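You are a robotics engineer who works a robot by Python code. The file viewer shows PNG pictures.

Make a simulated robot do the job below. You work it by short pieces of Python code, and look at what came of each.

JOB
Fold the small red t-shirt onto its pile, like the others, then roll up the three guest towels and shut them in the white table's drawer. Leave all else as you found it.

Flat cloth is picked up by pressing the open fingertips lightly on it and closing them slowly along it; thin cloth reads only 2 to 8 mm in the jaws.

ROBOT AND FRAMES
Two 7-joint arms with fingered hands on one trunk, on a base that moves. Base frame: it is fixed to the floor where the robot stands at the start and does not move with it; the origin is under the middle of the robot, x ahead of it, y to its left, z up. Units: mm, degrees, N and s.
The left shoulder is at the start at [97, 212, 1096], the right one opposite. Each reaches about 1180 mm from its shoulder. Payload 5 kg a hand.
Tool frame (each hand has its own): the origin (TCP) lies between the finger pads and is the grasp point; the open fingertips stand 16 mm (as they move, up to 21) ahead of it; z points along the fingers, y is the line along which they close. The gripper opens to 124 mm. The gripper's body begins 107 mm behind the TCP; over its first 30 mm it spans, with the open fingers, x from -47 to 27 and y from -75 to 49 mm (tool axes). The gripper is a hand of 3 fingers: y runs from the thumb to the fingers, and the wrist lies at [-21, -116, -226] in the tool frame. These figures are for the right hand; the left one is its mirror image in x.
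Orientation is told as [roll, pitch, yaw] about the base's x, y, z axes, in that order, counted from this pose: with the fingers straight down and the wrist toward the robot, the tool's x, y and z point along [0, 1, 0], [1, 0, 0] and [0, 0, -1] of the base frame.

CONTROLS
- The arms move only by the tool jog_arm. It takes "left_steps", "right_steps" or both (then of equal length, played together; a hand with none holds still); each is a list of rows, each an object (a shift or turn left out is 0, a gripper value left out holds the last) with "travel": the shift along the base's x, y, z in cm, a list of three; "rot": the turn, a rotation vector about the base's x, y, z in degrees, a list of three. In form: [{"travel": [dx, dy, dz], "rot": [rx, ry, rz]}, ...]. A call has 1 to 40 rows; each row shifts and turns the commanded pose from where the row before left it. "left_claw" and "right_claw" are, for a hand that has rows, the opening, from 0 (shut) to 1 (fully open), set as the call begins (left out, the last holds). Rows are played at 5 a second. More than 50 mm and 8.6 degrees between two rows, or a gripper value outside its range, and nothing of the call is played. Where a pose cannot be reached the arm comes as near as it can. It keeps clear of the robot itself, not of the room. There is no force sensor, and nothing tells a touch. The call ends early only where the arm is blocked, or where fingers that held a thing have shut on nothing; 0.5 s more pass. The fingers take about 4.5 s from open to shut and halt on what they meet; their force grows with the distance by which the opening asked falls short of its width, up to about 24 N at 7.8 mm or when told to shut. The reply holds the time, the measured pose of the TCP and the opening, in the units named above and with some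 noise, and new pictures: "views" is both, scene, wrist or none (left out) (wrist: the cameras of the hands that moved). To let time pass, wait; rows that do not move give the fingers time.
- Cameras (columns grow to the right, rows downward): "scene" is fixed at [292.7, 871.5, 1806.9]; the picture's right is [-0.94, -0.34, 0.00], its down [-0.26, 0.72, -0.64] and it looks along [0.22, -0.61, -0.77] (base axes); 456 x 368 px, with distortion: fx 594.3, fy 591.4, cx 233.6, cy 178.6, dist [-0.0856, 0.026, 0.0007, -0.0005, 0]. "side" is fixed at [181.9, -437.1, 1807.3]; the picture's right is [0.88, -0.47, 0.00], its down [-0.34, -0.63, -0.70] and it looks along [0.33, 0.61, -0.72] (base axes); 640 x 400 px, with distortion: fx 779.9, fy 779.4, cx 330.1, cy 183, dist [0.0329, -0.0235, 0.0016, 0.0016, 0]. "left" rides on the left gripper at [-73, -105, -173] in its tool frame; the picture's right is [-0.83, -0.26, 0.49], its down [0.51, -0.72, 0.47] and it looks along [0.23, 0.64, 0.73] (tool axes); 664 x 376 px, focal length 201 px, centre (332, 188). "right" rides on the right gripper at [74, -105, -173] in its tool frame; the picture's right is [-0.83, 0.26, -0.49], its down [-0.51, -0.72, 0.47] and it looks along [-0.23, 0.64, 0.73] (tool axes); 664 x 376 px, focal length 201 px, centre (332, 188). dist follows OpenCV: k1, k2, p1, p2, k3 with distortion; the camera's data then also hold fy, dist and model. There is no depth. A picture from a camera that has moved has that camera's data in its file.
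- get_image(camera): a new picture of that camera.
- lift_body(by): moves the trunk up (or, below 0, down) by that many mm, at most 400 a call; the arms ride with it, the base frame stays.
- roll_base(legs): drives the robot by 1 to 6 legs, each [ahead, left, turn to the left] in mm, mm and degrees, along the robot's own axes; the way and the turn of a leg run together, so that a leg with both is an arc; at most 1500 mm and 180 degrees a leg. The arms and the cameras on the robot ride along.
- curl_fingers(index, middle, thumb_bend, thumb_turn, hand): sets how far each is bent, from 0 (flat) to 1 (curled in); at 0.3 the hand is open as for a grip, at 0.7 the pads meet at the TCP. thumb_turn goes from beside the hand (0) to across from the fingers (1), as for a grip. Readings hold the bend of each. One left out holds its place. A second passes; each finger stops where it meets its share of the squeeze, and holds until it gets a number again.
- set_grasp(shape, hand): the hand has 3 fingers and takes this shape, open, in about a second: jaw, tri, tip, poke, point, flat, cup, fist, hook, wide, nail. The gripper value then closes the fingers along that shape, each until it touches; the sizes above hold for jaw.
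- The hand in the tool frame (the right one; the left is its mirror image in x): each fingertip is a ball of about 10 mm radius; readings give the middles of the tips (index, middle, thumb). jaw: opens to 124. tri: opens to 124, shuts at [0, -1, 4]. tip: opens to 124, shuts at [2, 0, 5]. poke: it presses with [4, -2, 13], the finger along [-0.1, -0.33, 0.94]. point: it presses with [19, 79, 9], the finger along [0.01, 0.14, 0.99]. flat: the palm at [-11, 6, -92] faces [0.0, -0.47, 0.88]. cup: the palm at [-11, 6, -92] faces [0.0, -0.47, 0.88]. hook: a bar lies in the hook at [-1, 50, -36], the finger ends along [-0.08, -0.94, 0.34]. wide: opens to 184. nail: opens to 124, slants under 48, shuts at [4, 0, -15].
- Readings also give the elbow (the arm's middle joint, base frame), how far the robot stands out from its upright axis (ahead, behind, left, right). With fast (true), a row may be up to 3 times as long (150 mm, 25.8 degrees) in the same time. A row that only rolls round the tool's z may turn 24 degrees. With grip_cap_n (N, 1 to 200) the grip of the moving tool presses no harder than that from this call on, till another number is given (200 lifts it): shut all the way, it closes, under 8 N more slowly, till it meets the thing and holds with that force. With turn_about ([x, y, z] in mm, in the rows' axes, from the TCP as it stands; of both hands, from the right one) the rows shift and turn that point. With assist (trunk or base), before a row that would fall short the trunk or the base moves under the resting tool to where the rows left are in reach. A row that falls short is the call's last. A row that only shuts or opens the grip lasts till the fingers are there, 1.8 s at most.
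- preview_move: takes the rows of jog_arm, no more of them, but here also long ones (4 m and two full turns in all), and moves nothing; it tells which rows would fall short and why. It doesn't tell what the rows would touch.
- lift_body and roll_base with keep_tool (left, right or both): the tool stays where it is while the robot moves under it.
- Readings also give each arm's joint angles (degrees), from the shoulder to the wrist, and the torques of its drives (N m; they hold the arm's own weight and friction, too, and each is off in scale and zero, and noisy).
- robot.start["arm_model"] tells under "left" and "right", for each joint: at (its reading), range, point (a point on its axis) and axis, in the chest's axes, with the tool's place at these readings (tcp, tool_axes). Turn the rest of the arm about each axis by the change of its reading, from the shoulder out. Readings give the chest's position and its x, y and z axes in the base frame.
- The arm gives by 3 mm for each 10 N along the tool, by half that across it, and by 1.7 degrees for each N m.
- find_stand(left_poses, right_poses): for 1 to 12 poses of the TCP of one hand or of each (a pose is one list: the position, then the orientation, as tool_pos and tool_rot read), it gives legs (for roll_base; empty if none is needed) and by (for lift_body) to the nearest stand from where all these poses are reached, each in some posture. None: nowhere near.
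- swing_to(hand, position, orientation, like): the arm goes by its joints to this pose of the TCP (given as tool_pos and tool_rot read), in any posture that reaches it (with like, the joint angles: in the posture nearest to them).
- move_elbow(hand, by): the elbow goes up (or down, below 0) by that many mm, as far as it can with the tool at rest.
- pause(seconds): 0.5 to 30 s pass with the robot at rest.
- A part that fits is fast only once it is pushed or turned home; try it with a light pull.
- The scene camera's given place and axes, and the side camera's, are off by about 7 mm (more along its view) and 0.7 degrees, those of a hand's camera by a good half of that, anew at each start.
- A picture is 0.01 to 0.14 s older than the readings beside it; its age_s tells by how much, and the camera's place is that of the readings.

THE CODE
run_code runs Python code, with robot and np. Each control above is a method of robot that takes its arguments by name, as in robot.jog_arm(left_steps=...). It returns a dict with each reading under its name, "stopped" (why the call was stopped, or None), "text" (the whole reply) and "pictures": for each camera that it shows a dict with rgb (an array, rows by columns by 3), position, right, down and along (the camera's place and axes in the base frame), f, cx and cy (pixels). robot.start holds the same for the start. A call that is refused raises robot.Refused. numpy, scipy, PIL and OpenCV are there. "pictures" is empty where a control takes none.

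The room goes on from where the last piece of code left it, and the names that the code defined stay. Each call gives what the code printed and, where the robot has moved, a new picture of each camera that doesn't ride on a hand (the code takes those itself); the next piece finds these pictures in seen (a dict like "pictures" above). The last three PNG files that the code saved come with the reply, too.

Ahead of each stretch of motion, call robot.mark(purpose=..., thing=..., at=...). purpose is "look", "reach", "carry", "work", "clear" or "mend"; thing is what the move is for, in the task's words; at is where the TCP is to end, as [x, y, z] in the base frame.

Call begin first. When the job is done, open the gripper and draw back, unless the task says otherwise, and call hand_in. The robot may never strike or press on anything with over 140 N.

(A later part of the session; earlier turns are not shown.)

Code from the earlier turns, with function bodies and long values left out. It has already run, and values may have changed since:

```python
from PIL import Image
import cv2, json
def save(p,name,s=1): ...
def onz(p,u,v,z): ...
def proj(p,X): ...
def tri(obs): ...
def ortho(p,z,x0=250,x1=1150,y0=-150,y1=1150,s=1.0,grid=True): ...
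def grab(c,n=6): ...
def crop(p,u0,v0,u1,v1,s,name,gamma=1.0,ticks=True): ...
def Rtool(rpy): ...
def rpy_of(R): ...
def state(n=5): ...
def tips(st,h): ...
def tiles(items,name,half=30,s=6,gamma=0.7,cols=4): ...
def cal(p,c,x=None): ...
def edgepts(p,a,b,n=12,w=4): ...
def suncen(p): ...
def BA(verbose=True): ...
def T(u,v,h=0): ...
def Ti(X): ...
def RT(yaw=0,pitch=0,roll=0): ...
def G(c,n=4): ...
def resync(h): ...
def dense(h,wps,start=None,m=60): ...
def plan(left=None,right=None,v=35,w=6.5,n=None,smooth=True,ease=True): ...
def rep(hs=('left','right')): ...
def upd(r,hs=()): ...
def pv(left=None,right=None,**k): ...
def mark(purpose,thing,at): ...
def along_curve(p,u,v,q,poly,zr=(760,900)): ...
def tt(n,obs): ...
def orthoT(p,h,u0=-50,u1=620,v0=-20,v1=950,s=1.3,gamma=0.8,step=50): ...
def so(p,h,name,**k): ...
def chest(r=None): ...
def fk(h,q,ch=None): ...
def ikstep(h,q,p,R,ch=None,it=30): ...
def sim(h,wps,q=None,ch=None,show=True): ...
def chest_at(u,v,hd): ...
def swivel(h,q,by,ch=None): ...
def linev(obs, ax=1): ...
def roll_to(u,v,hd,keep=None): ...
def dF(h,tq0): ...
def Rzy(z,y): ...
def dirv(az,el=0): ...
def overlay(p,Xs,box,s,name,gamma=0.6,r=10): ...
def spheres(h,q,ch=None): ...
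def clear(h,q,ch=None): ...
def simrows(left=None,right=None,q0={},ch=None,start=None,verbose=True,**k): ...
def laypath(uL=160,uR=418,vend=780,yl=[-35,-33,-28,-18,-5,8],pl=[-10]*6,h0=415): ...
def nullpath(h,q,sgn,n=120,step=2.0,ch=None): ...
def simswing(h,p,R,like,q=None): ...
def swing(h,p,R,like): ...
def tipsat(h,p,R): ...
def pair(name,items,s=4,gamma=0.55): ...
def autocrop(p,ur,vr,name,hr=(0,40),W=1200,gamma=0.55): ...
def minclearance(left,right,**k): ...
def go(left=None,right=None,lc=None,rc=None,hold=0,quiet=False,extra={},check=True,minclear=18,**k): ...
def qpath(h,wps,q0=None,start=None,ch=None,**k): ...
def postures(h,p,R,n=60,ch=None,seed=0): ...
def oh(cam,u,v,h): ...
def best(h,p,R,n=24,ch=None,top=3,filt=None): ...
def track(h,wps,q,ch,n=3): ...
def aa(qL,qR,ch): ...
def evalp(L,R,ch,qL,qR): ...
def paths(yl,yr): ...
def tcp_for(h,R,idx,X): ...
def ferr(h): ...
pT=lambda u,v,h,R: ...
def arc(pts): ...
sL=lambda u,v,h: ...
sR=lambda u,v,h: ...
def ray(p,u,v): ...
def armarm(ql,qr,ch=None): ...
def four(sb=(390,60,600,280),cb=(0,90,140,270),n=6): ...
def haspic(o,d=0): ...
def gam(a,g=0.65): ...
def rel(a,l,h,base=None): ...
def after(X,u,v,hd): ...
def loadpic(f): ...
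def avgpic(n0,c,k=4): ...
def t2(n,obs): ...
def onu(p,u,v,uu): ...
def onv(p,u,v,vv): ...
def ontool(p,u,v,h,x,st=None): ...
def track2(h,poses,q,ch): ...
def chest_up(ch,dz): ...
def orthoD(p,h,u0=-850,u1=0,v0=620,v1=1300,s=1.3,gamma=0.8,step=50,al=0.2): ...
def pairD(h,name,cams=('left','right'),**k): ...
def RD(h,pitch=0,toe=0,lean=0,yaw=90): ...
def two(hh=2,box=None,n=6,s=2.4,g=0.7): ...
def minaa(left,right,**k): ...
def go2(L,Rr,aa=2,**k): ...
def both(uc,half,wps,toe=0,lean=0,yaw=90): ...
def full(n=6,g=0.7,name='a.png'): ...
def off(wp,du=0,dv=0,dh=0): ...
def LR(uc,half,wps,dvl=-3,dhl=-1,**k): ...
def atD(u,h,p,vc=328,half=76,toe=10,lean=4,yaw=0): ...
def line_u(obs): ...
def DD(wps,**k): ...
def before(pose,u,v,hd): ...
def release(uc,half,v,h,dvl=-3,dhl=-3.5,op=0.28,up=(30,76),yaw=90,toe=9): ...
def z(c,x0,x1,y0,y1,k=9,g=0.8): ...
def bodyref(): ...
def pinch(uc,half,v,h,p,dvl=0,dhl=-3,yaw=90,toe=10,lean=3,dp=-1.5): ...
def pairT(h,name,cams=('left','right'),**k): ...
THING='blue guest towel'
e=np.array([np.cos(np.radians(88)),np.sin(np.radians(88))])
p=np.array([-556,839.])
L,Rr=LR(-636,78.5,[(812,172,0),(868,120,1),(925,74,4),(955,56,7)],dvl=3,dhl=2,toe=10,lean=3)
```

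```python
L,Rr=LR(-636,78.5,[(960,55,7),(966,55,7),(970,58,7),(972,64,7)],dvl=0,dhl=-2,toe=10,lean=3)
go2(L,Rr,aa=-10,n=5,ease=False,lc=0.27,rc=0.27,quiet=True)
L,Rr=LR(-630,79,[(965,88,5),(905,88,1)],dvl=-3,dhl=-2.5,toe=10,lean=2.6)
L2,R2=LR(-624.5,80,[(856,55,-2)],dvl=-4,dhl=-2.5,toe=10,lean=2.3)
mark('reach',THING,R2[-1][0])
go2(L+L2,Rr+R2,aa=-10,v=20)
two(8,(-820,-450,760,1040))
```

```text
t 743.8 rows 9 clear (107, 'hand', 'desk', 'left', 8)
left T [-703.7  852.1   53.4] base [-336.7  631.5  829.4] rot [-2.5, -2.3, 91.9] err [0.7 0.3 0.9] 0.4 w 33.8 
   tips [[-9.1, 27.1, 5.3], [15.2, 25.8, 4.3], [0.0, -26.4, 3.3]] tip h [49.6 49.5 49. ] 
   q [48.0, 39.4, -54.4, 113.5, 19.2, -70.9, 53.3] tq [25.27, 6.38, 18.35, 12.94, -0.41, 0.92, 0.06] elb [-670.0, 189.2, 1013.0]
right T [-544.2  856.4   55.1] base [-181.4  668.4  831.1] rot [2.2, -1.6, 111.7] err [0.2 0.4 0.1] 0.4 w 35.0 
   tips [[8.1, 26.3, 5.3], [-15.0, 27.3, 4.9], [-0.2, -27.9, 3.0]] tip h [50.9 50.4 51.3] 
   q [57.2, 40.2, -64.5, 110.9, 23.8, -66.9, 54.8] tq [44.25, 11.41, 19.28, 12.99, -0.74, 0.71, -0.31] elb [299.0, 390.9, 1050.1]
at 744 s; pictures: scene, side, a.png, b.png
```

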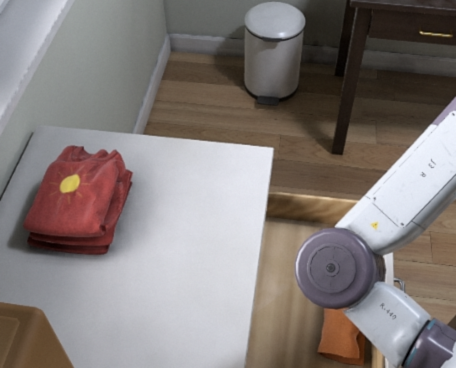

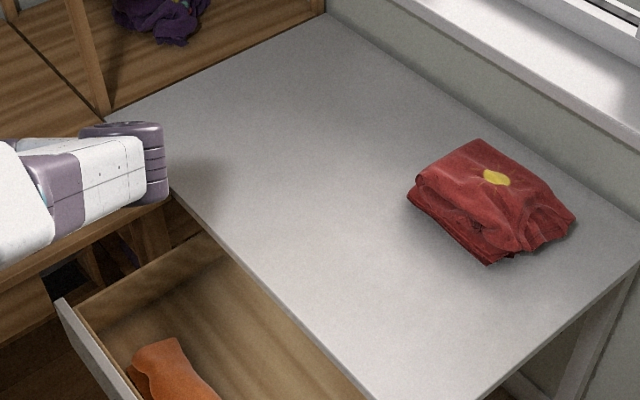

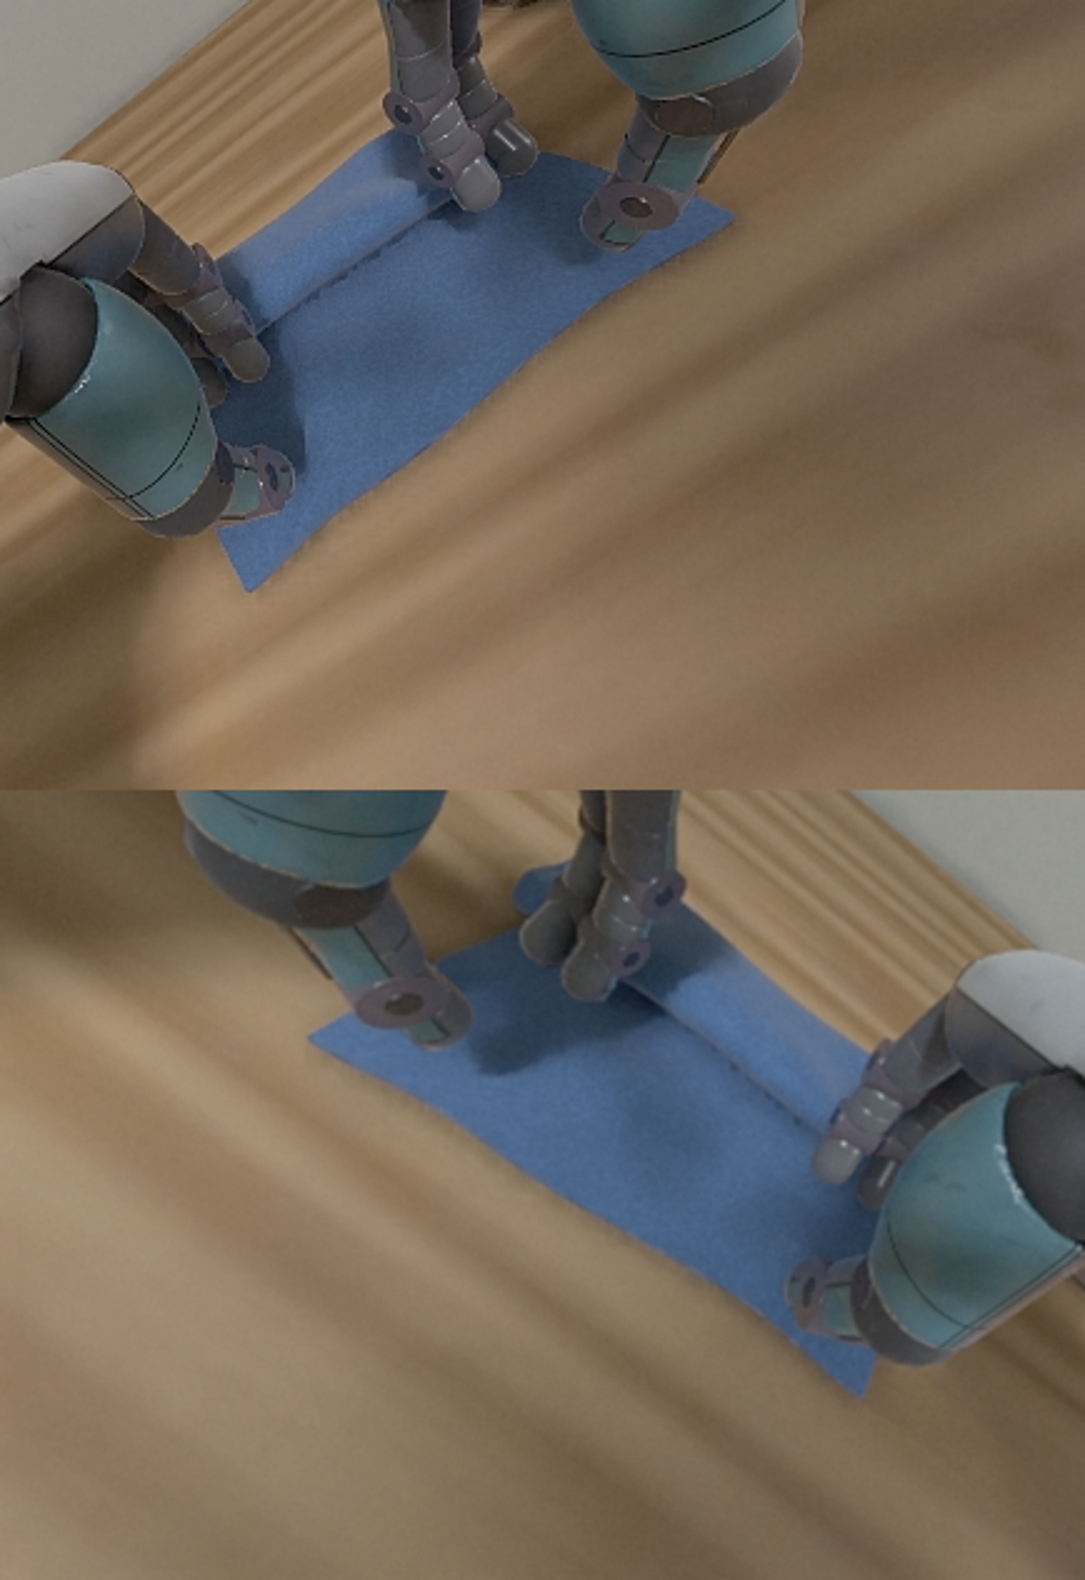

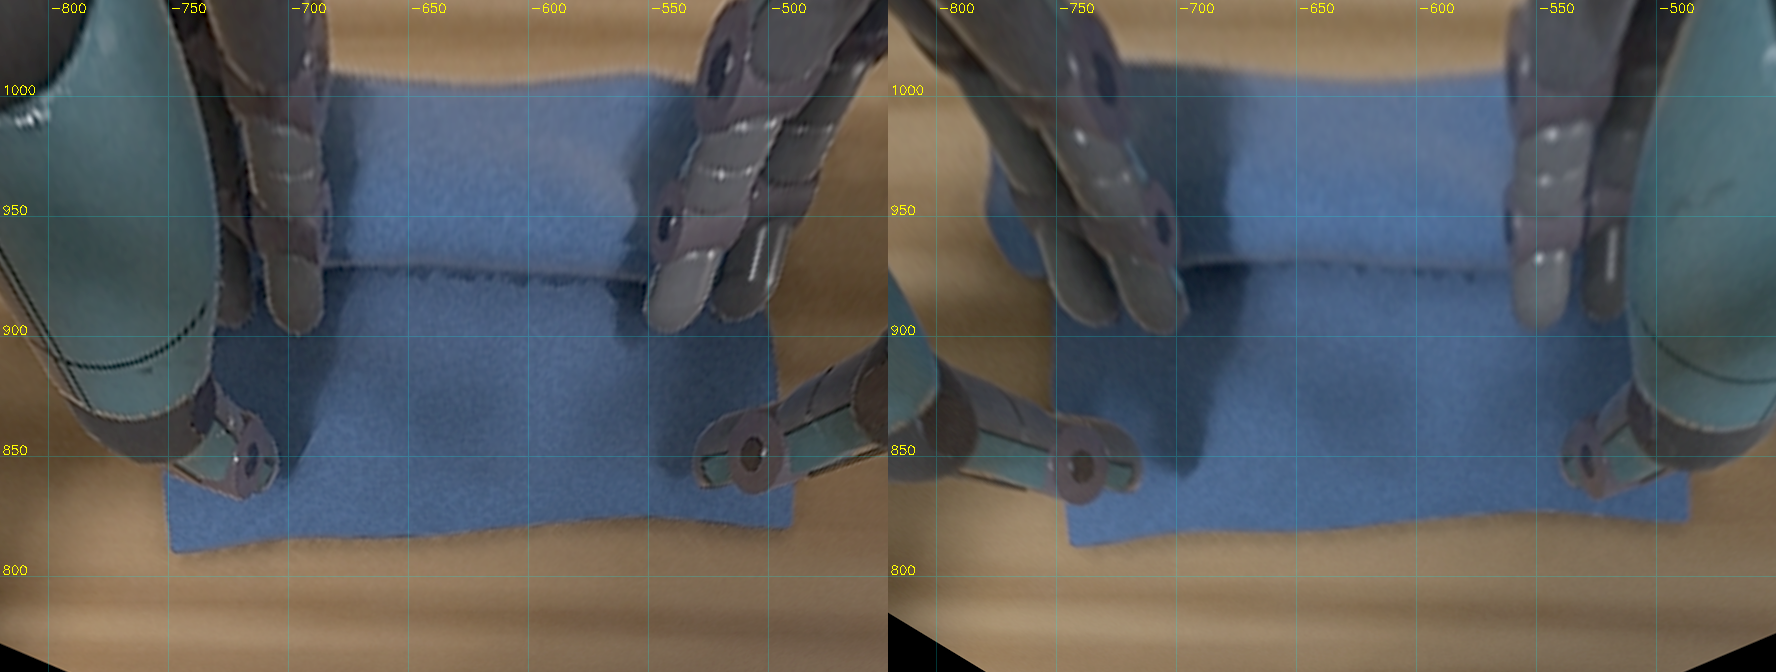

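```python
import importlib,shutil,time as _t
print([ (m,importlib.util.find_spec(m) is not None) for m in ['numba','matplotlib','cython']], shutil.which('gcc'), shutil.which('cc'))
class C2:
    def __init__(s,X,Lg=15,mcw=0.35,mcc=0.8,mfc=1.0,r=2.0,l=16.1):
        s.X=np.array(X,float);s.V=np.zeros_like(s.X);s.N=len(X);s.l=l;s.r=r;s.mcw=mcw;s.mcc=mcc;s.mfc=mfc
        s.kb=9810*Lg**3/l/l;s.ks=1.5e6;s.kc=4e5;s.dt=3e-4
        I,J=np.meshgrid(np.arange(s.N),np.arange(s.N-1),indexing='ij');m=(J>I)|(J<I-1)
        s.I,s.J=I[m],J[m];s.caps=np.zeros((0,5));s.pin={};s.k=0
    def copy(s):
        import copy;return copy.deepcopy(s)
    def step(s,caps,pin):
        X,V,dt=s.X,s.V,s.dt;F=np.zeros_like(X);F[:,1]-=9810;F-=12*V
        E=X[1:]-X[:-1];Ln=np.hypot(E[:,0],E[:,1]);U=E/Ln[:,None]
        f=(s.ks*(Ln-s.l)+150*((V[1:]-V[:-1])*U).sum(1))[:,None]*U;F[:-1]+=f;F[1:]-=f
        Nn=np.stack([-U[:,1],U[:,0]],1)/Ln[:,None]
        th=np.arctan2(U[:-1,0]*U[1:,1]-U[:-1,1]*U[1:,0],(U[:-1]*U[1:]).sum(1));om=((V[1:]-V[:-1])*Nn).sum(1)
        M=s.kb*th+1500*(om[1:]-om[:-1]);t=np.zeros(s.N-1);t[:-1]+=M;t[1:]-=M
        f=t[:,None]*Nn;F[1:]+=f;F[:-1]-=f
        cons=[]
        if s.k%20==0:
            a=X[s.J];e=E[s.J];w=np.clip(((X[s.I]-a)*e).sum(1)/Ln[s.J]**2,0,1);d=X[s.I]-a-w[:,None]*e
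            m=np.hypot(d[:,0],d[:,1])<2*s.r+4;s.Ia,s.Ja=s.I[m],s.J[m]
        s.k+=1
        I,J=s.Ia,s.Ja
        if len(I):
            a=X[J];e=E[J];w=np.clip(((X[I]-a)*e).sum(1)/Ln[J]**2,0,1);d=X[I]-a-w[:,None]*e;dn=np.hypot(d[:,0],d[:,1])+1e-9;m=dn<2*s.r
            I,J,w,d,dn=I[m],J[m],w[m][:,None],d[m],dn[m];n=d/dn[:,None]
            vr=V[I]-(1-w)*V[J]-w*V[J+1];fn=np.maximum(0,s.kc*(2*s.r-dn)*(1+(2*s.r-dn))-200*(vr*n).sum(1));f=fn[:,None]*n
            np.add.at(F,I,f);np.add.at(F,J,-(1-w)*f);np.add.at(F,J+1,-w*f)
        ff=np.maximum(0,2*s.kc*(s.r-X[:,1])-300*V[:,1])*(X[:,1]<s.r);F[:,1]+=ff
        fc=[]
        if len(caps):
            cv=(caps[:,:4]-s.caps[:,:4])/dt if len(s.caps)==len(caps) else 0*caps[:,:4]
            ws=np.array([0,.25,.5,.75]);Pp=np.vstack([(X[:-1,None]+ws[None,:,None]*E[:,None]).reshape(-1,2),X[-1:]]);Jp=np.append(np.repeat(np.arange(s.N-1),4),s.N-2);Wp=np.append(np.tile(ws,s.N-1),1)
            for c,vv in zip(caps,cv):
                e=c[2:4]-c[:2];q=np.clip((Pp-c[:2])@e/(e@e+1e-9),0,1);d=Pp-c[:2]-q[:,None]*e;dn=np.hypot(d[:,0],d[:,1]);m=dn<c[4]+s.r
                if m.any():
                    n2=d[m]/dn[m][:,None];j=Jp[m];w2=Wp[m][:,None];f2=0.4*s.kc*(c[4]+s.r-dn[m]);f=f2[:,None]*n2
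                    np.add.at(F,j,(1-w2)*f);np.add.at(F,j+1,w2*f);fc.append((j,w2,n2,f2,vv[:2]*(1-q[m][:,None])+vv[2:]*q[m][:,None]))
        s.caps=caps
        V+=dt*F
        lim=s.mcw*ff*dt;a0=np.zeros(s.N);ac=np.zeros(len(I));af=[np.zeros(len(x[0])) for x in fc]
        for it in range(3):
            if len(I):
                tt_=np.stack([-n[:,1],n[:,0]],1);vt=((V[I]-(1-w)*V[J]-w*V[J+1])*tt_).sum(1);an=np.clip(ac-0.3*vt,-s.mcc*fn*dt,s.mcc*fn*dt);f=(an-ac)[:,None]*tt_;ac=an
                np.add.at(V,I,f);np.add.at(V,J,-(1-w)*f);np.add.at(V,J+1,-w*f)
            for k,(j,w2,n2,f2,vv) in enumerate(fc):
                t2=np.stack([-n2[:,1],n2[:,0]],1);vt=(((1-w2)*V[j]+w2*V[j+1]-vv)*t2).sum(1);an=np.clip(af[k]-0.5*vt,-s.mfc*f2*dt,s.mfc*f2*dt);f=(an-af[k])[:,None]*t2;af[k]=an
                np.add.at(V,j,(1-w2)*f);np.add.at(V,j+1,w2*f)
            an=np.clip(a0-V[:,0],-lim,lim);V[:,0]+=an-a0;a0=an
        X+=dt*V
        for i,p in pin.items(): V[i]=(p-s.pin[i])/dt if i in s.pin else 0;X[i]=p
        s.pin=pin
    def turns(s):
        E=np.diff(s.X,axis=0);a=np.unwrap(np.arctan2(E[:,1],E[:,0]));return abs(a[-1]-a[0])/2/np.pi
def hand2(v,h,p,yf,yt):
    c,s_=np.cos(np.radians(p)),np.sin(np.radians(p))
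    W=lambda y,z:np.array([v+y*c-z*s_,h-y*s_-z*c])
    k=(yf-10)/18
    caps=np.array([[*W(yf,4.5),*W(yf+32-6*k,-32-4*k),10],[*W(-yt,4),*W(-yt-36+6*k,-34-4*k),10]])
    return W,caps
def run2(c,way,pinn=None,snaps=None):
    # way: rows (t,v,h,p,yf,yt,pinned)
    for a,b in zip(way[:-1],way[1:]):
        a=np.array(a,float);b=np.array(b,float);n=int(b[0]/c.dt)
        for i in range(n):
            x=a+(b-a)*(i+1)/n;W,caps=hand2(*x[1:6])
            pin={pinn:W(0,-9),pinn-1:W(-2,7),pinn+1:W(2,7)} if b[6] else {}
            c.step(caps,pin)
        if snaps is not None: snaps.append((c.X.copy(),c.caps.copy(),c.turns()))
    return c
def show2(rows,name='a.png',x0=-130,x1=50,s=1.7,hh=75):
    R=[]
    nc=max(len(r) for r in rows)
    for r in rows:
        ims=[]
        for k in range(nc):
            im=np.full((int(hh*s),int((x1-x0)*s),3),255,np.uint8)
            if k<len(r):
                X,caps,tn=r[k];f=lambda p:(int((p[0]-x0)*s),int((hh-3-p[1])*s))
                for x in range(-400,200,20): cv2.line(im,f((x,0)),f((x,4 if x else 70)),(180,180,180),1)
                for c in caps: cv2.line(im,f(c[:2]),f(c[2:4]),(170,190,220),int(2*c[4]*s))
                for a,b in zip(X[:-1],X[1:]): cv2.line(im,f(a),f(b),(200,60,30),2,cv2.LINE_AA)
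                cv2.circle(im,f(X[0]),3,(0,0,0),-1);cv2.putText(im,'%.2f'%tn,(2,12),0,0.45,(0,0,0),1)
            im[:,-1]=0;im[-1]=0;ims.append(im)
        R.append(np.hstack(ims))
    Image.fromarray(np.vstack(R)).save(name)
def init2(nt,Lg,h0=45,p0=-38,**k):
    W,caps=hand2(0,h0,p0,12,12);X=np.zeros((25,2))
    X[nt]=W(0,-9);X[nt+1]=W(2,7);X[nt-1]=W(-2,7)
    ang=np.radians([-95,-135,-150,-165]+[-180]*30)
    for i in range(nt+2,25):
        a=ang[i-nt-2];X[i]=X[i-1]+16.1*np.array([np.cos(a),np.sin(a)]);X[i,1]=max(X[i,1],2)
    for i in range(nt-2,-1,-1):
        a=np.radians([-110,-150,-160][nt-2-i]);X[i]=X[i+1]+16.1*np.array([np.cos(a),np.sin(a)])
    c=C2(X,Lg,**k);c.Ia=c.Ja=np.array([],int)
    return run2(c,[(0,0,h0,p0,12,12,1),(0.3,0,h0,p0,12,12,1),(0.4,12,h0,p0,12,12,1)],nt)
t0=_t.time();rows=[]
for Lg in (15,20):
    c=init2(3,Lg);sn=[(c.X.copy(),c.caps.copy(),0)]
    way=[(0,12,45,-38,12,12,1),(0.5,-27,43,-38,12,12,1),(0.5,-57,33.5,-33,12,12,1),(0.4,-68,34,-16,17,17,0),(0.7,-86,35,0,27,27,0),(0.6,-85,70,3,27,27,0)]
    run2(c,way,3,sn);rows.append(sn)
show2(rows);print(_t.time()-t0)
```

```text
[('numba', False), ('matplotlib', False), ('cython', False)] None None
7.491735219955444
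at 744 s; pictures: a.png
```

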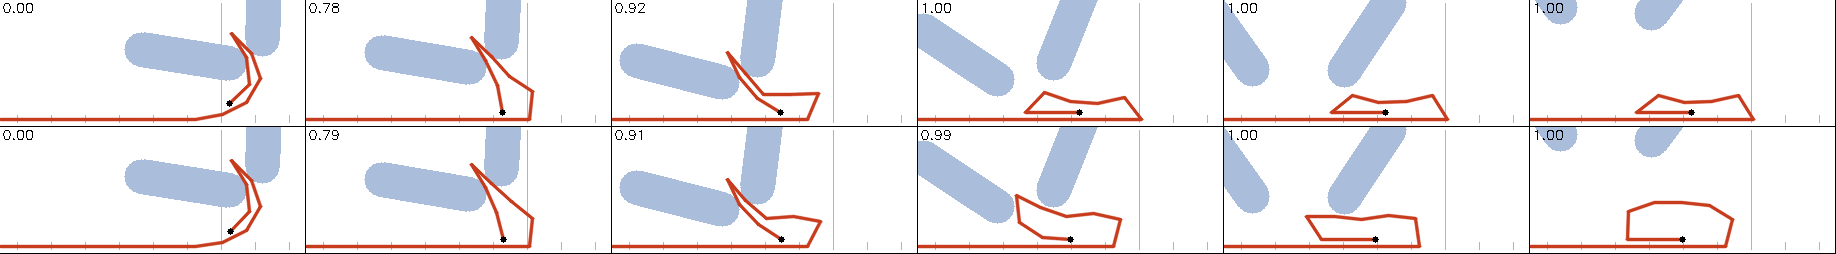

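```python
rows=[]
def rel(v,h,p):
    return [(0.35,v-11,h,p*0.5,17,17,0),(0.6,v-29,h,0,27,27,0),(0.6,v-28,70,3,27,27,0)]
for Lg in (17,22):
  for nt,wp in [(2,[(-20,38,-38),(-45,33,-33)]),(2,[(-10,30,-38),(-35,27,-38)]),(2,[(-10,30,-38),(-45,27,-38)]),(3,[(-10,32,-38),(-45,28,-38)])]:
    c=init2(nt,Lg,h0=38);sn=[(c.X.copy(),c.caps.copy(),0)]
    way=[(0,12,38,-38,12,12,1)]+[(0.4,*w,12,12,1) for w in wp]+rel(*wp[-1])
    run2(c,way,nt,sn);rows.append(sn)
show2(rows)
```

```text
at 744 s; pictures: a.png
```

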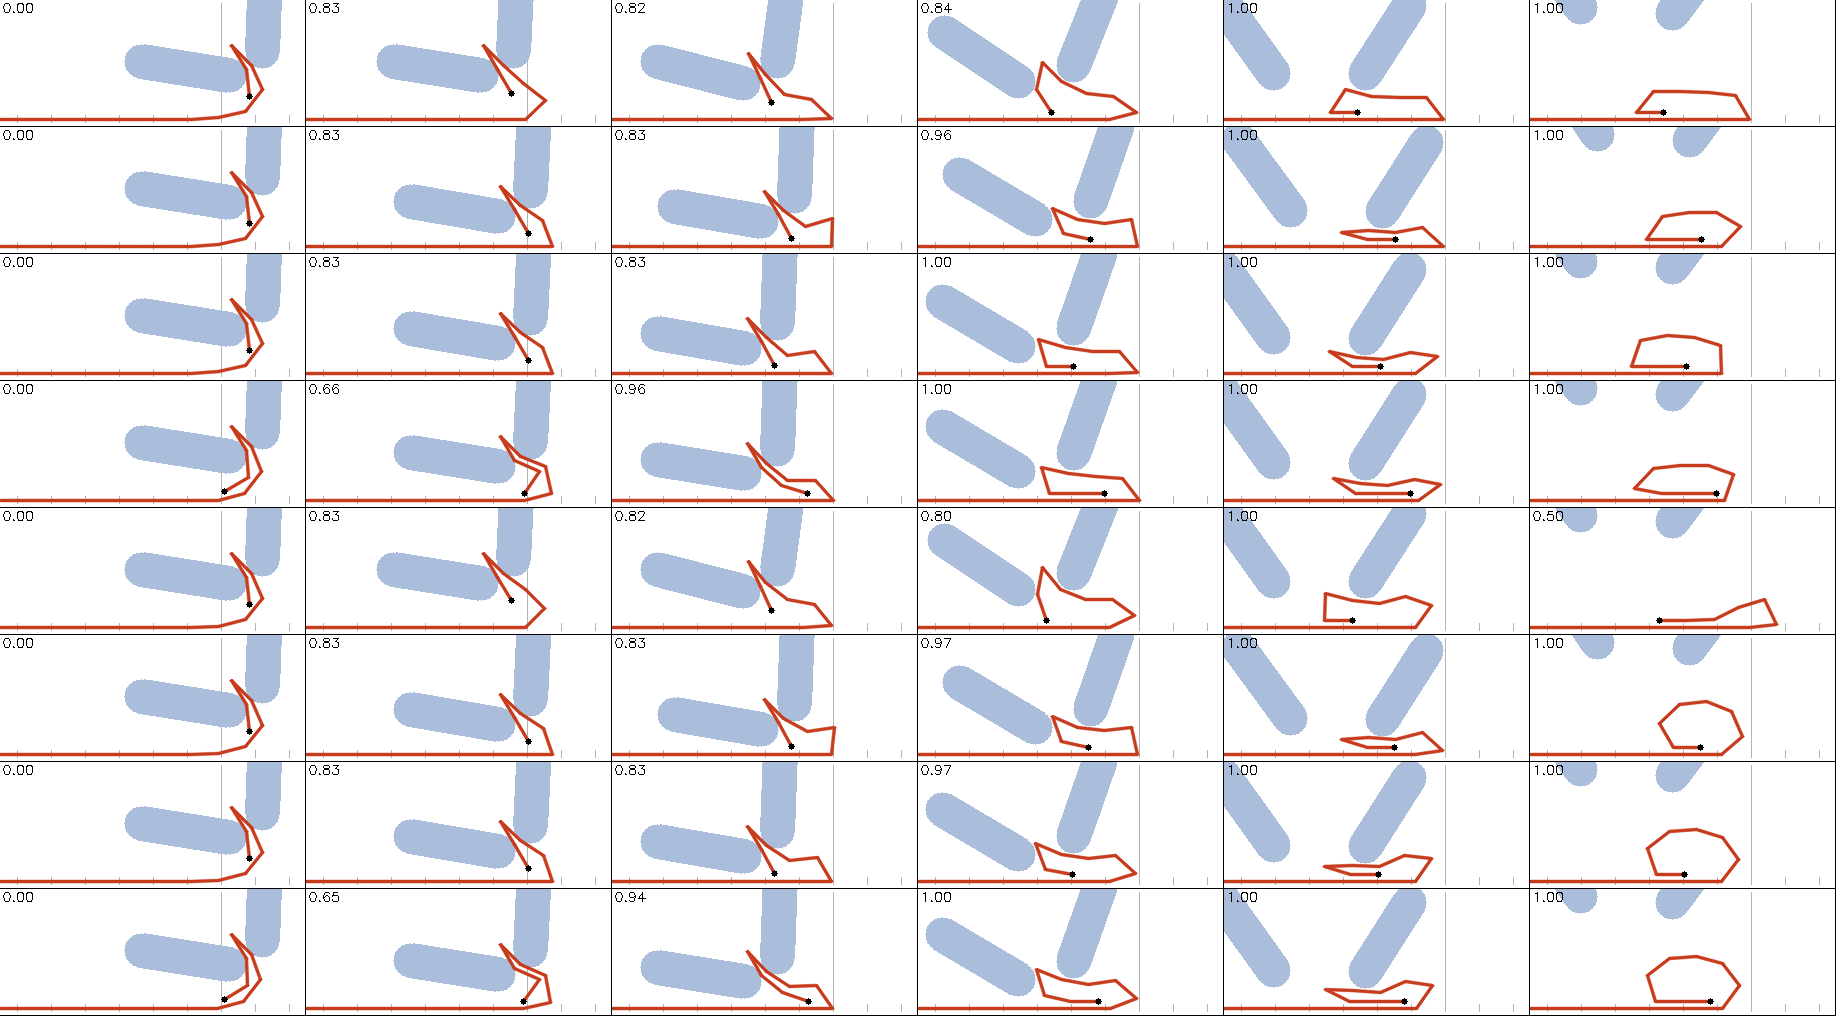

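```python
def stroke2(c,Hc,s0=70,inc=15,T_=1.2,sn=None,grow=3,mid=True):
    X=c.X;m=X[:,1]>12;xc=(X[m,0].min()+X[m,0].max())/2;a=np.radians(inc)
    def cap(x,s,H):
        tip=np.array([x+s*np.cos(a),H+10-s*np.sin(a)]);return np.array([[*tip,*(tip+110*np.array([-np.cos(a),np.sin(a)])),10]])
    n=int(0.4/c.dt)
    for i in range(n): c.step(cap(xc,s0,Hc+30*(1-(i+1)/n)),{})
    if sn is not None: sn.append((c.X.copy()-[xc,0],c.caps.copy()-[xc,0,xc,0,0],c.turns()))
    n=int(T_/c.dt)
    for i in range(n):
        f=(i+1)/n;c.step(cap(xc-f*s0,s0*(1-f),Hc+grow*f),{})
    if sn is not None: sn.append((c.X.copy()-[xc,0],c.caps.copy()-[xc,0,xc,0,0],c.turns()))
    n=int(0.6/c.dt)
    for i in range(n): c.step(cap(xc-s0,0,Hc+grow+40*(i+1)/n),{})
    if sn is not None: sn.append((c.X.copy()-[xc,0],c.caps.copy()-[xc,0,xc,0,0],c.turns()))
    m=c.X[:,1]>12;return round(c.X[m,0].max()-c.X[m,0].min()+4),round(c.X[:,1].max()+2),round(c.X[-1,0]-c.X[m,0].min())
core={}
for Lg in (19,22):
    nt=3;wp=[(-10,32,-38),(-45,28,-38)]
    c=init2(nt,Lg,h0=38,mcw=0.3);run2(c,[(0,12,38,-38,12,12,1)]+[(0.4,*w,12,12,1) for w in wp]+rel(*wp[-1]),nt);core[Lg]=c
rows=[]
for Lg in (19,22):
  for H0 in (15,19,24):
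    c=core[Lg].copy();sn=[];e0=c.X[-1,0]
    o=[stroke2(c,H0,60,sn=sn),stroke2(c,H0+5,85,sn=sn),stroke2(c,H0+9,85,sn=sn)];print(Lg,H0,o,round(c.X[-1,0]-e0));rows.append(sn)
show2(rows,x0=-125,x1=40,s=1.3)
```

```text
19 15 [(62, 28, -198), (66, 28, -187), (68, 25, -160)] -99
19 19 [(51, 28, -210), (66, 28, -187), (65, 28, -188)] -68
19 24 [(51, 28, -210), (51, 28, -210), (51, 28, -210)] -10
22 15 [(67, 35, -188), (76, 33, -163), (80, 30, -138)] -169
22 19 [(68, 34, -186), (76, 33, -163), (80, 31, -138)] -82
22 24 [(68, 35, -186), (75, 33, -165), (75, 33, -165)] -6
at 744 s; pictures: a.png
```

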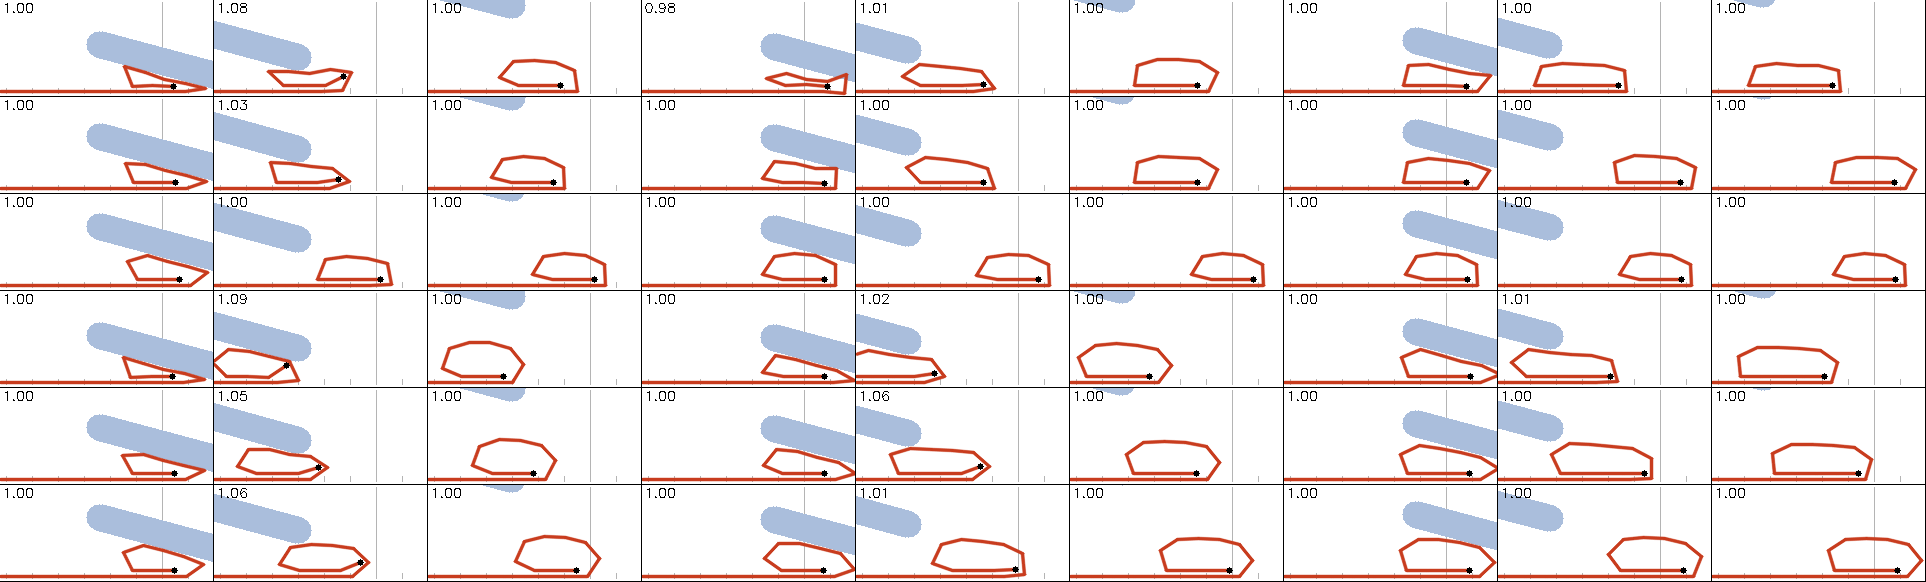

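```python
def Pcore(c):
    X=c.X;k=[i for i in range(5,24) if X[i,1]<4.5 and X[i+1,0]<=X[0,0]<=X[i,0]]
    m=X[:,1]>9
    if not k or not m.any(): return None
    i=k[0];return round(i*16.1+X[i,0]-X[0,0]),round(X[m,0].max()-X[m,0].min()+4),round(X[:,1].max()+2)
rows=[]
for Lg in (20,24):
  for nt,wp in [(3,[(-8,32,-32),(-28,28,-30),(-46,27,-30)]),(3,[(0,29,-25),(-22,26,-25),(-42,26,-28)]),(2,[(-5,29,-28),(-18,25,-22),(-40,26,-28)]),(2,[(0,28,-20),(-10,24,-15),(-34,25,-25)])]:
    c=init2(nt,Lg,h0=38,mcw=0.3,mcc=0.7);sn=[]
    way=[(0,12,38,-38,12,12,1)]+[(0.3,*w,12,12,1) for w in wp]+rel(*wp[-1])
    run2(c,way,nt,sn);rows.append(sn);print(Lg,nt,wp,Pcore(c),round(c.turns(),2))
show2(rows)
```

```text
20 3 [(-8, 32, -32), (-28, 28, -30), (-46, 27, -30)] (155, 42, 33) 0.53
20 3 [(0, 29, -25), (-22, 26, -25), (-42, 26, -28)] (160, 43, 35) 0.52
20 2 [(-5, 29, -28), (-18, 25, -22), (-40, 26, -28)] (134, 59, 32) 1.0
20 2 [(0, 28, -20), (-10, 24, -15), (-34, 25, -25)] (125, 54, 32) 1.0
24 3 [(-8, 32, -32), (-28, 28, -30), (-46, 27, -30)] (144, 53, 47) 0.9
24 3 [(0, 29, -25), (-22, 26, -25), (-42, 26, -28)] (160, 35, 54) 0.51
24 2 [(-5, 29, -28), (-18, 25, -22), (-40, 26, -28)] (133, 55, 37) 1.0
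24 2 [(0, 28, -20), (-10, 24, -15), (-34, 25, -25)] (121, 49, 37) 1.0
at 744 s; pictures: a.png
```

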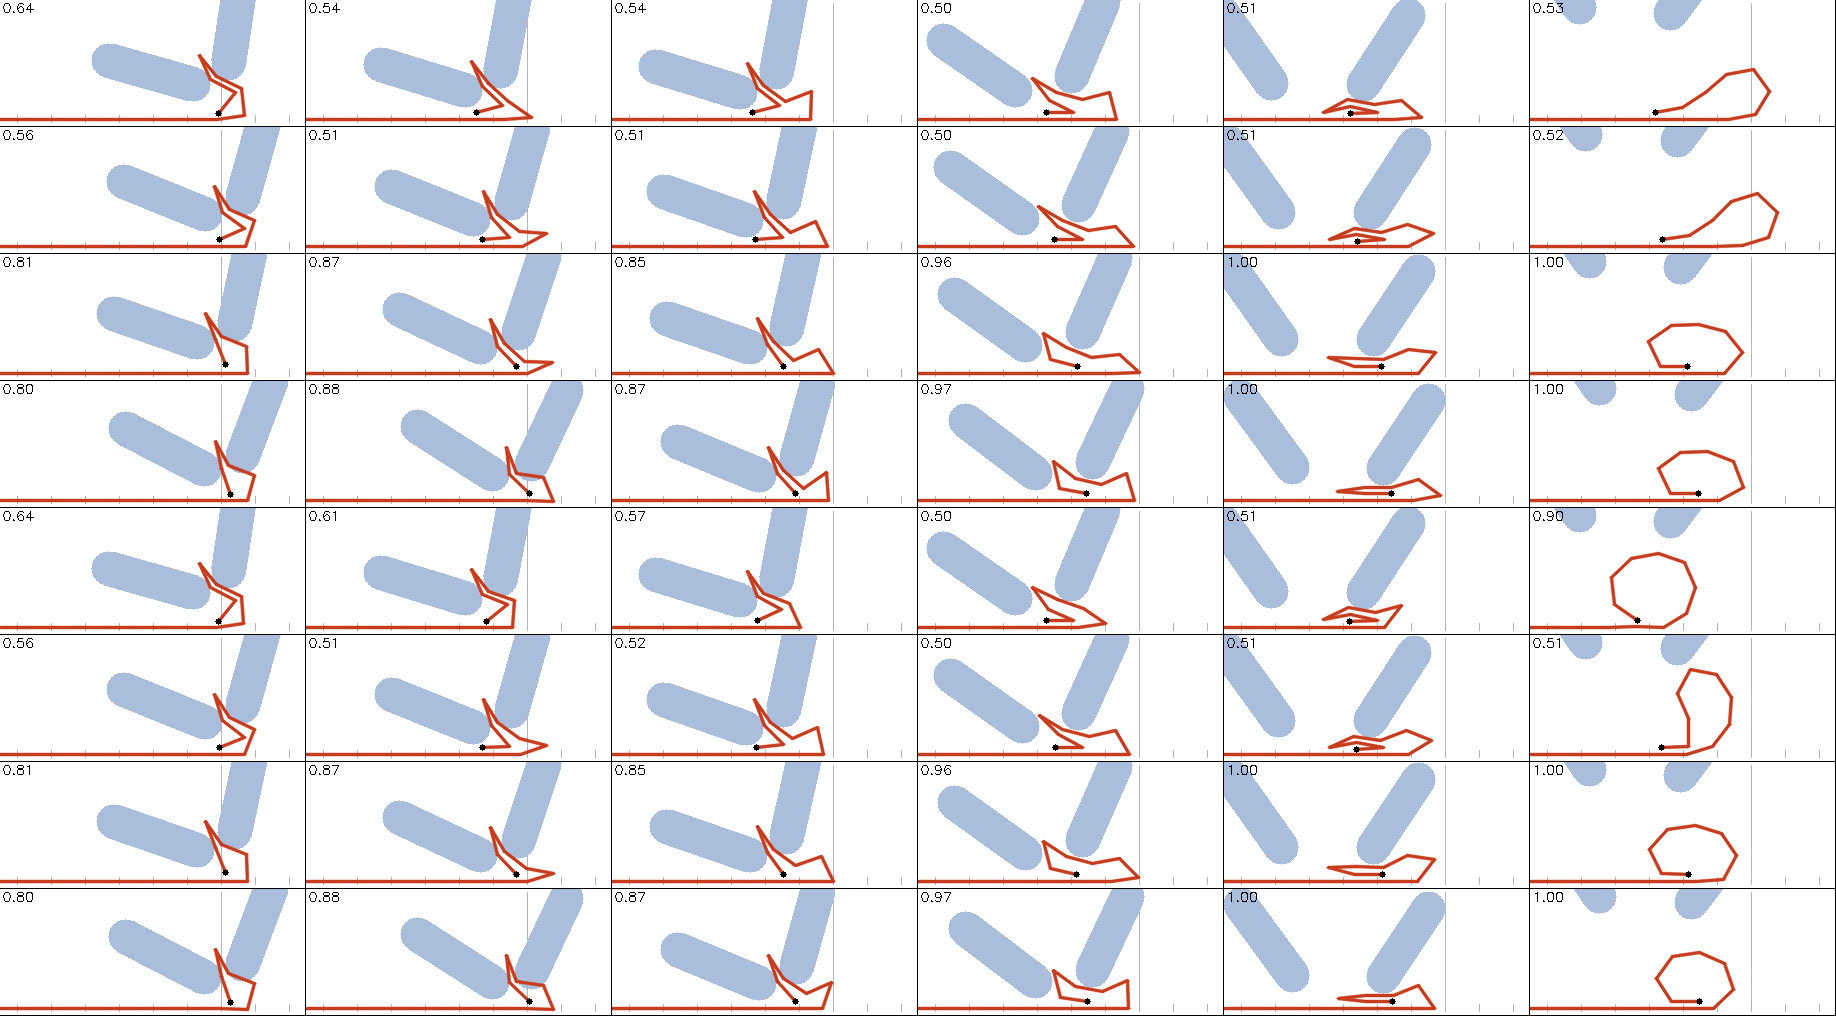

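```python
ZC=[-4]
def run2(c,way,pinn=None,snaps=None):
    for a,b in zip(way[:-1],way[1:]):
        a=np.array(a,float);b=np.array(b,float);n=int(b[0]/c.dt);z0=ZC[0]
        for i in range(n):
            x=a+(b-a)*(i+1)/n;W,caps=hand2(*x[1:6])
            pin={pinn:W(0,z0),pinn-1:W(-2,z0+16),pinn+1:W(2,z0+16)} if b[6] else {}
            c.step(caps,pin)
        if snaps is not None: snaps.append((c.X.copy(),c.caps.copy(),c.turns()))
    return c
rows=[]
for z0,Lg,mc in [(-4,20,0.7),(-4,24,0.5),(0,22,0.7)]:
  ZC[0]=z0
  for wp in [[(0,30,-25),(-14,26,-22),(-38,26,-26)],[(-2,32,-32),(-18,28,-30),(-42,27,-30)],[(0,28,-20),(-10,24,-15),(-34,25,-25)]]:
    c=init2(2,Lg,h0=40,mcw=0.3,mcc=mc);sn=[]
    way=[(0,12,40,-38,12,12,1)]+[(0.3,*w,12,12,1) for w in wp]+rel(*wp[-1])
    run2(c,way,2,sn);rows.append(sn);print(z0,Lg,wp,Pcore(c),round(c.turns(),2))
show2(rows)
```

```text
-4 20 [(0, 30, -25), (-14, 26, -22), (-38, 26, -26)] (123, 48, 32) 1.0
-4 20 [(-2, 32, -32), (-18, 28, -30), (-42, 27, -30)] (123, 48, 32) 1.0
-4 20 [(0, 28, -20), (-10, 24, -15), (-34, 25, -25)] (115, 47, 31) 1.0
-4 24 [(0, 30, -25), (-14, 26, -22), (-38, 26, -26)] (122, 50, 37) 1.0
-4 24 [(-2, 32, -32), (-18, 28, -30), (-42, 27, -30)] (124, 51, 37) 1.0
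-4 24 [(0, 28, -20), (-10, 24, -15), (-34, 25, -25)] (121, 49, 37) 1.0
0 22 [(0, 30, -25), (-14, 26, -22), (-38, 26, -26)] (109, 41, 37) 0.91
0 22 [(-2, 32, -32), (-18, 28, -30), (-42, 27, -30)] (125, 52, 35) 1.0
0 22 [(0, 28, -20), (-10, 24, -15), (-34, 25, -25)] (100, 40, 33) 0.99
at 744 s; pictures: a.png
```

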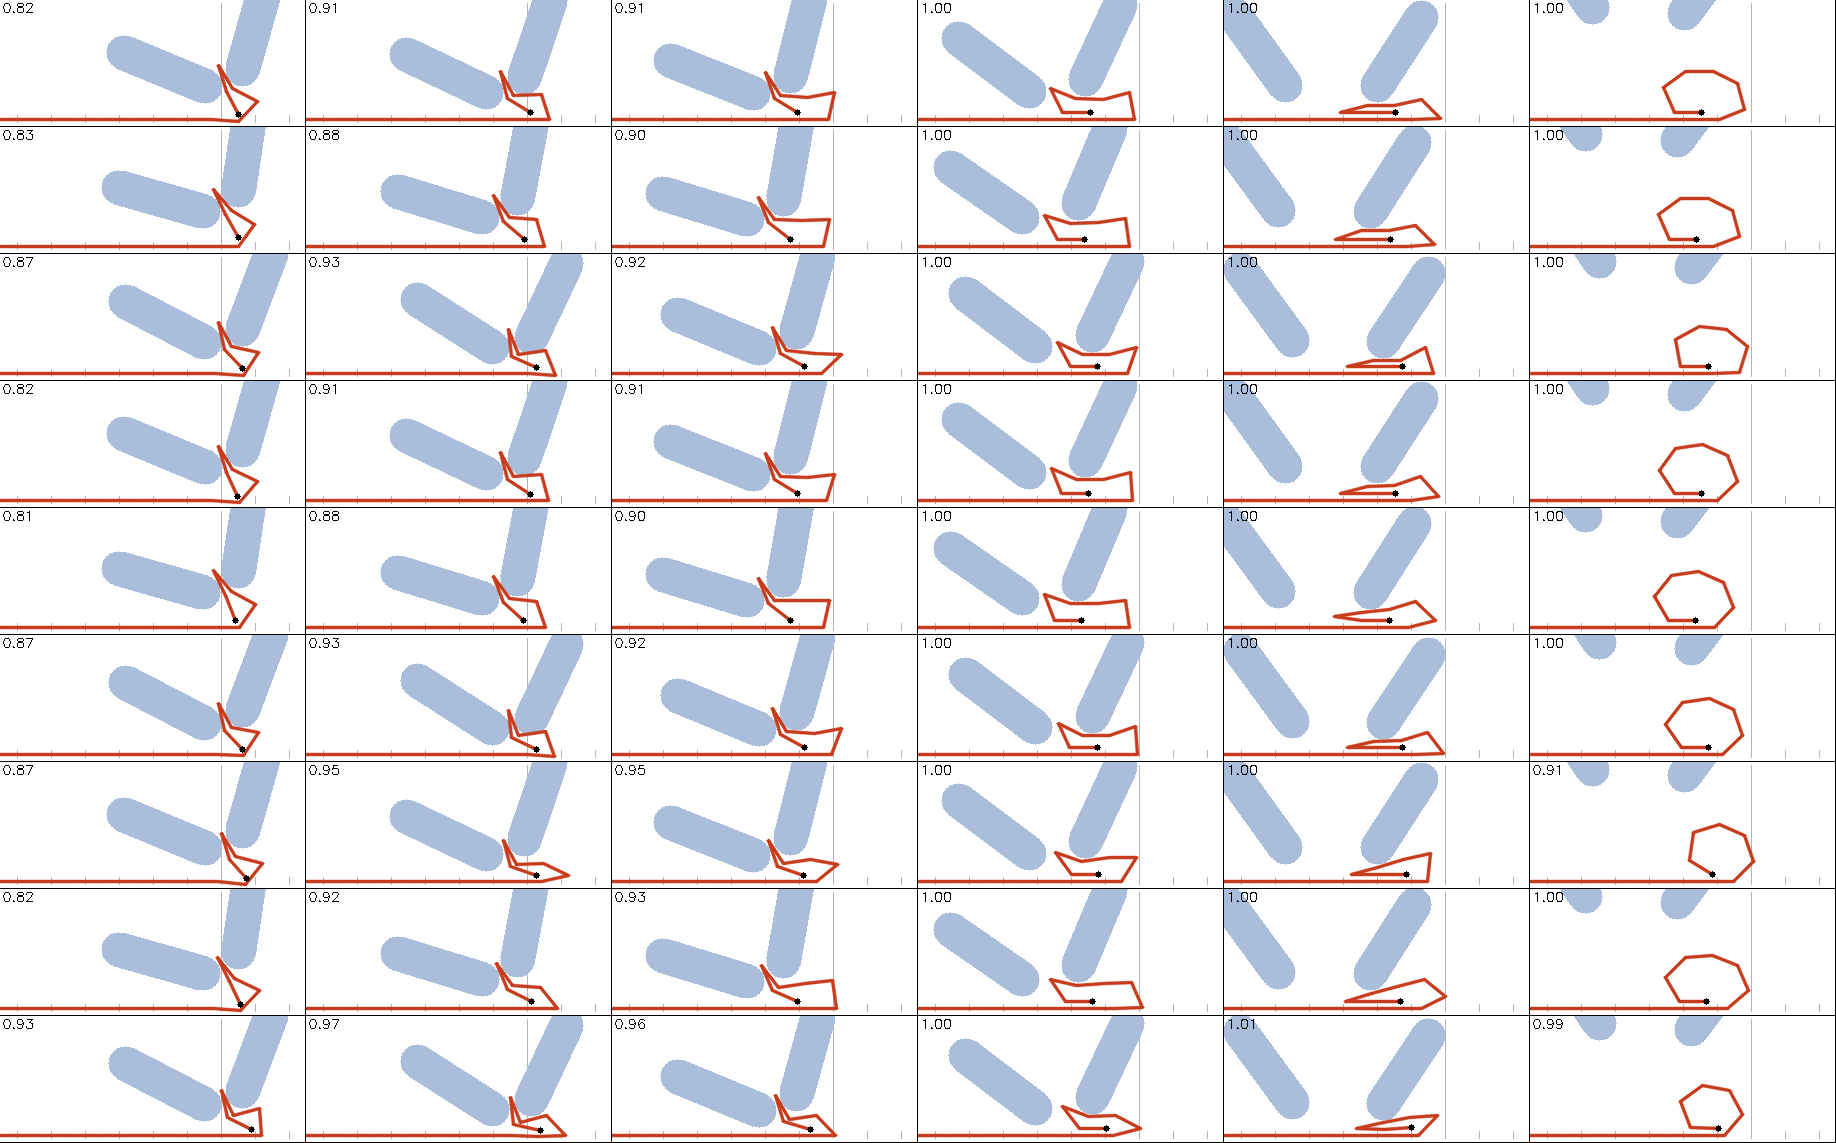

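```python
def span(c):
    X=c.X;m=X[:,1]>7;return X[m,0].min()-2,X[m,0].max()+2,X[:,1].max()+2
def flip2(c,nl,nc,d=14,lift=52,adv=0,hf=33,sn=None,back=8):
    a,b,H=span(c);v=b-d;ht=10+4*nl-2.5;hfi=11;p=np.degrees(np.arcsin((ht-hfi)/58));h=(ht+hfi)/2+4.2
    g=(20+nc*3.6)/2;sh=0
    yt=min(29,g+9);yf=2*g-yt
    way=[(0,v,70,p,29,29,0),(0.5,v,h,p,29,29,0),(0.7,v-back,h+1,p-2,yf,yt,0),(0.4,v-back-8,lift,-15,yf,yt,0)]
    S_=[];run2(c,way,None,S_)
    vb=a-adv
    way=[way[-1],(0.3,vb+2,lift-4,-32,yf,yt,0),(0.35,vb-26,hf,-32,yf,yt,0),(0.35,vb-37,hf,-16,17+nc*1.2,22,0),(0.5,vb-55,hf,0,27,27,0),(0.5,vb-54,75,3,27,27,0)]
    run2(c,way,None,S_)
    if sn is not None: sn+= [(X-[a,0],cp-[a,0,a,0,0],t) for X,cp,t in [S_[i] for i in (0,1,2,3,4,6,7)]]
    a2,b2,H=span(c);return round(b2-a2),round(H),round(c.turns(),2),'tail',round(a2-c.X[-1,0])
ZC[0]=-4
wp=[(-2,32,-32),(-18,28,-30),(-42,27,-30)]
c0=init2(2,22,h0=40,mcw=0.3,mcc=0.7);run2(c0,[(0,12,40,-38,12,12,1)]+[(0.3,*w,12,12,1) for w in wp]+rel(*wp[-1]),2)
rows=[]
for d,lift,adv in [(14,48,0),(8,48,0),(8,44,8),(2,48,0)]:
    c=c0.copy();sn=[];print(d,lift,adv,flip2(c,3,2,d,lift,adv,30,sn));rows.append(sn)
show2(rows,x0=-75,x1=85,s=1.7)
```

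```text
14 48 0 (55, 38, np.float64(1.21), 'tail', 196)
8 48 0 (52, 34, np.float64(1.01), 'tail', 222)
8 44 8 (50, 34, np.float64(1.0), 'tail', 231)
2 48 0 (49, 34, np.float64(1.01), 'tail', 229)
at 744 s; pictures: a.png
```

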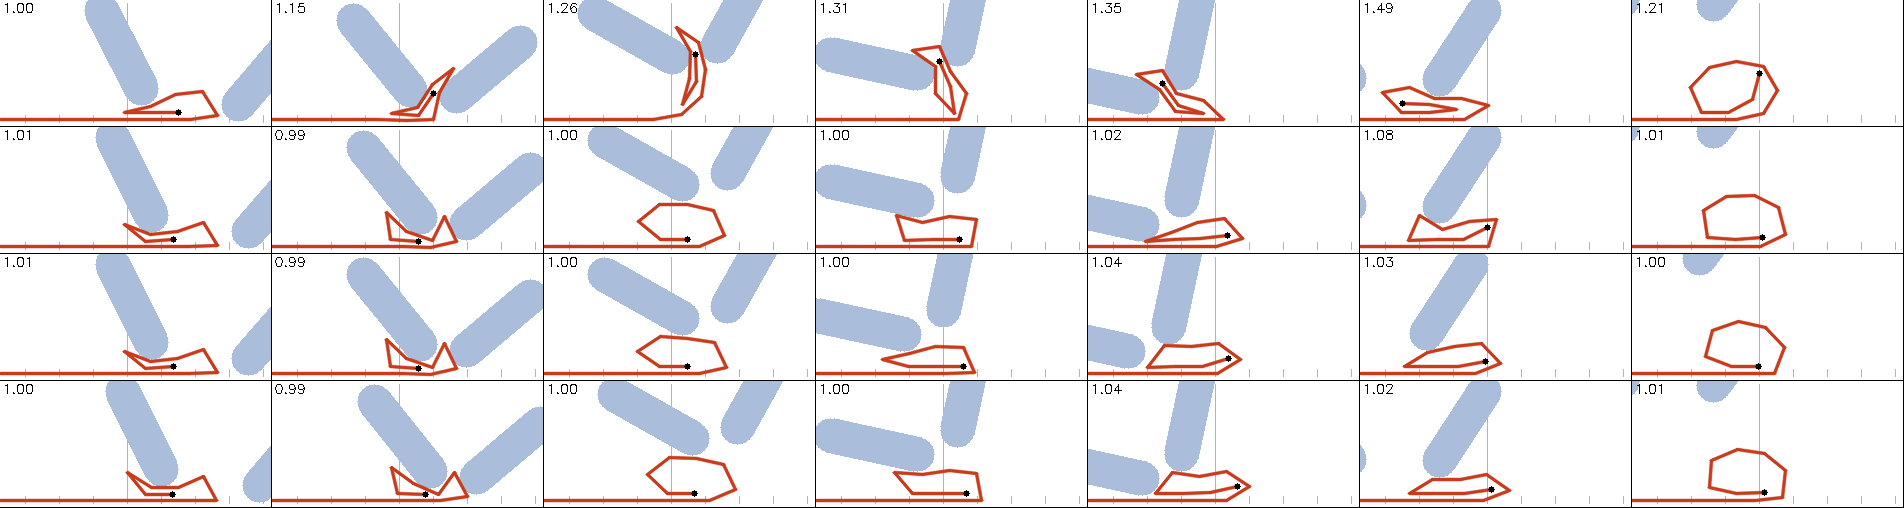

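```python
def settle(c,t=1.0): 
    for i in range(int(t/c.dt)): c.step(np.zeros((0,5)),{})
rows=[];t0=_t.time()
for Lg in (17,20,23):
    c=init2(3,Lg,h0=45,mcw=0.3,mcc=0.7);wp=[(-27,43,-38),(-57,33.5,-33)]
    run2(c,[(0,12,45,-38,12,12,1)]+[(0.4,*w,12,12,1) for w in wp]+rel(-57,35,-33),3);settle(c,0.5)
    a,b,H=span(c);o=[Pcore(c)];r=[(c.X-[a,0],c.caps,c.turns())]
    for nl,nc in [(3,2),(4,3),(5,4)]:
        sn=[];o.append(flip2(c,nl,nc,14,60,0,35,sn));settle(c,0.5);a,b,H=span(c);r+=[sn[4],(c.X-[a,0],c.caps,c.turns())]
    print(Lg,o);rows.append(r)
show2(rows,x0=-75,x1=85,s=1.7);print(_t.time()-t0)
```

```text
17 [(143, 52, 22), (67, 22, np.float64(1.0), 'tail', 171), (67, 20, np.float64(1.0), 'tail', 169), (66, 19, np.float64(1.0), 'tail', 168)]
20 [(146, 63, 31), (60, 37, np.float64(1.43), 'tail', 151), (65, 30, np.float64(1.0), 'tail', 184), (65, 30, np.float64(1.0), 'tail', 184)]
23 [(147, 61, 36), (69, 40, np.float64(1.21), 'tail', 151), (73, 35, np.float64(1.0), 'tail', 164), (73, 35, np.float64(1.0), 'tail', 164)]
46.138182640075684
at 744 s; pictures: a.png
```

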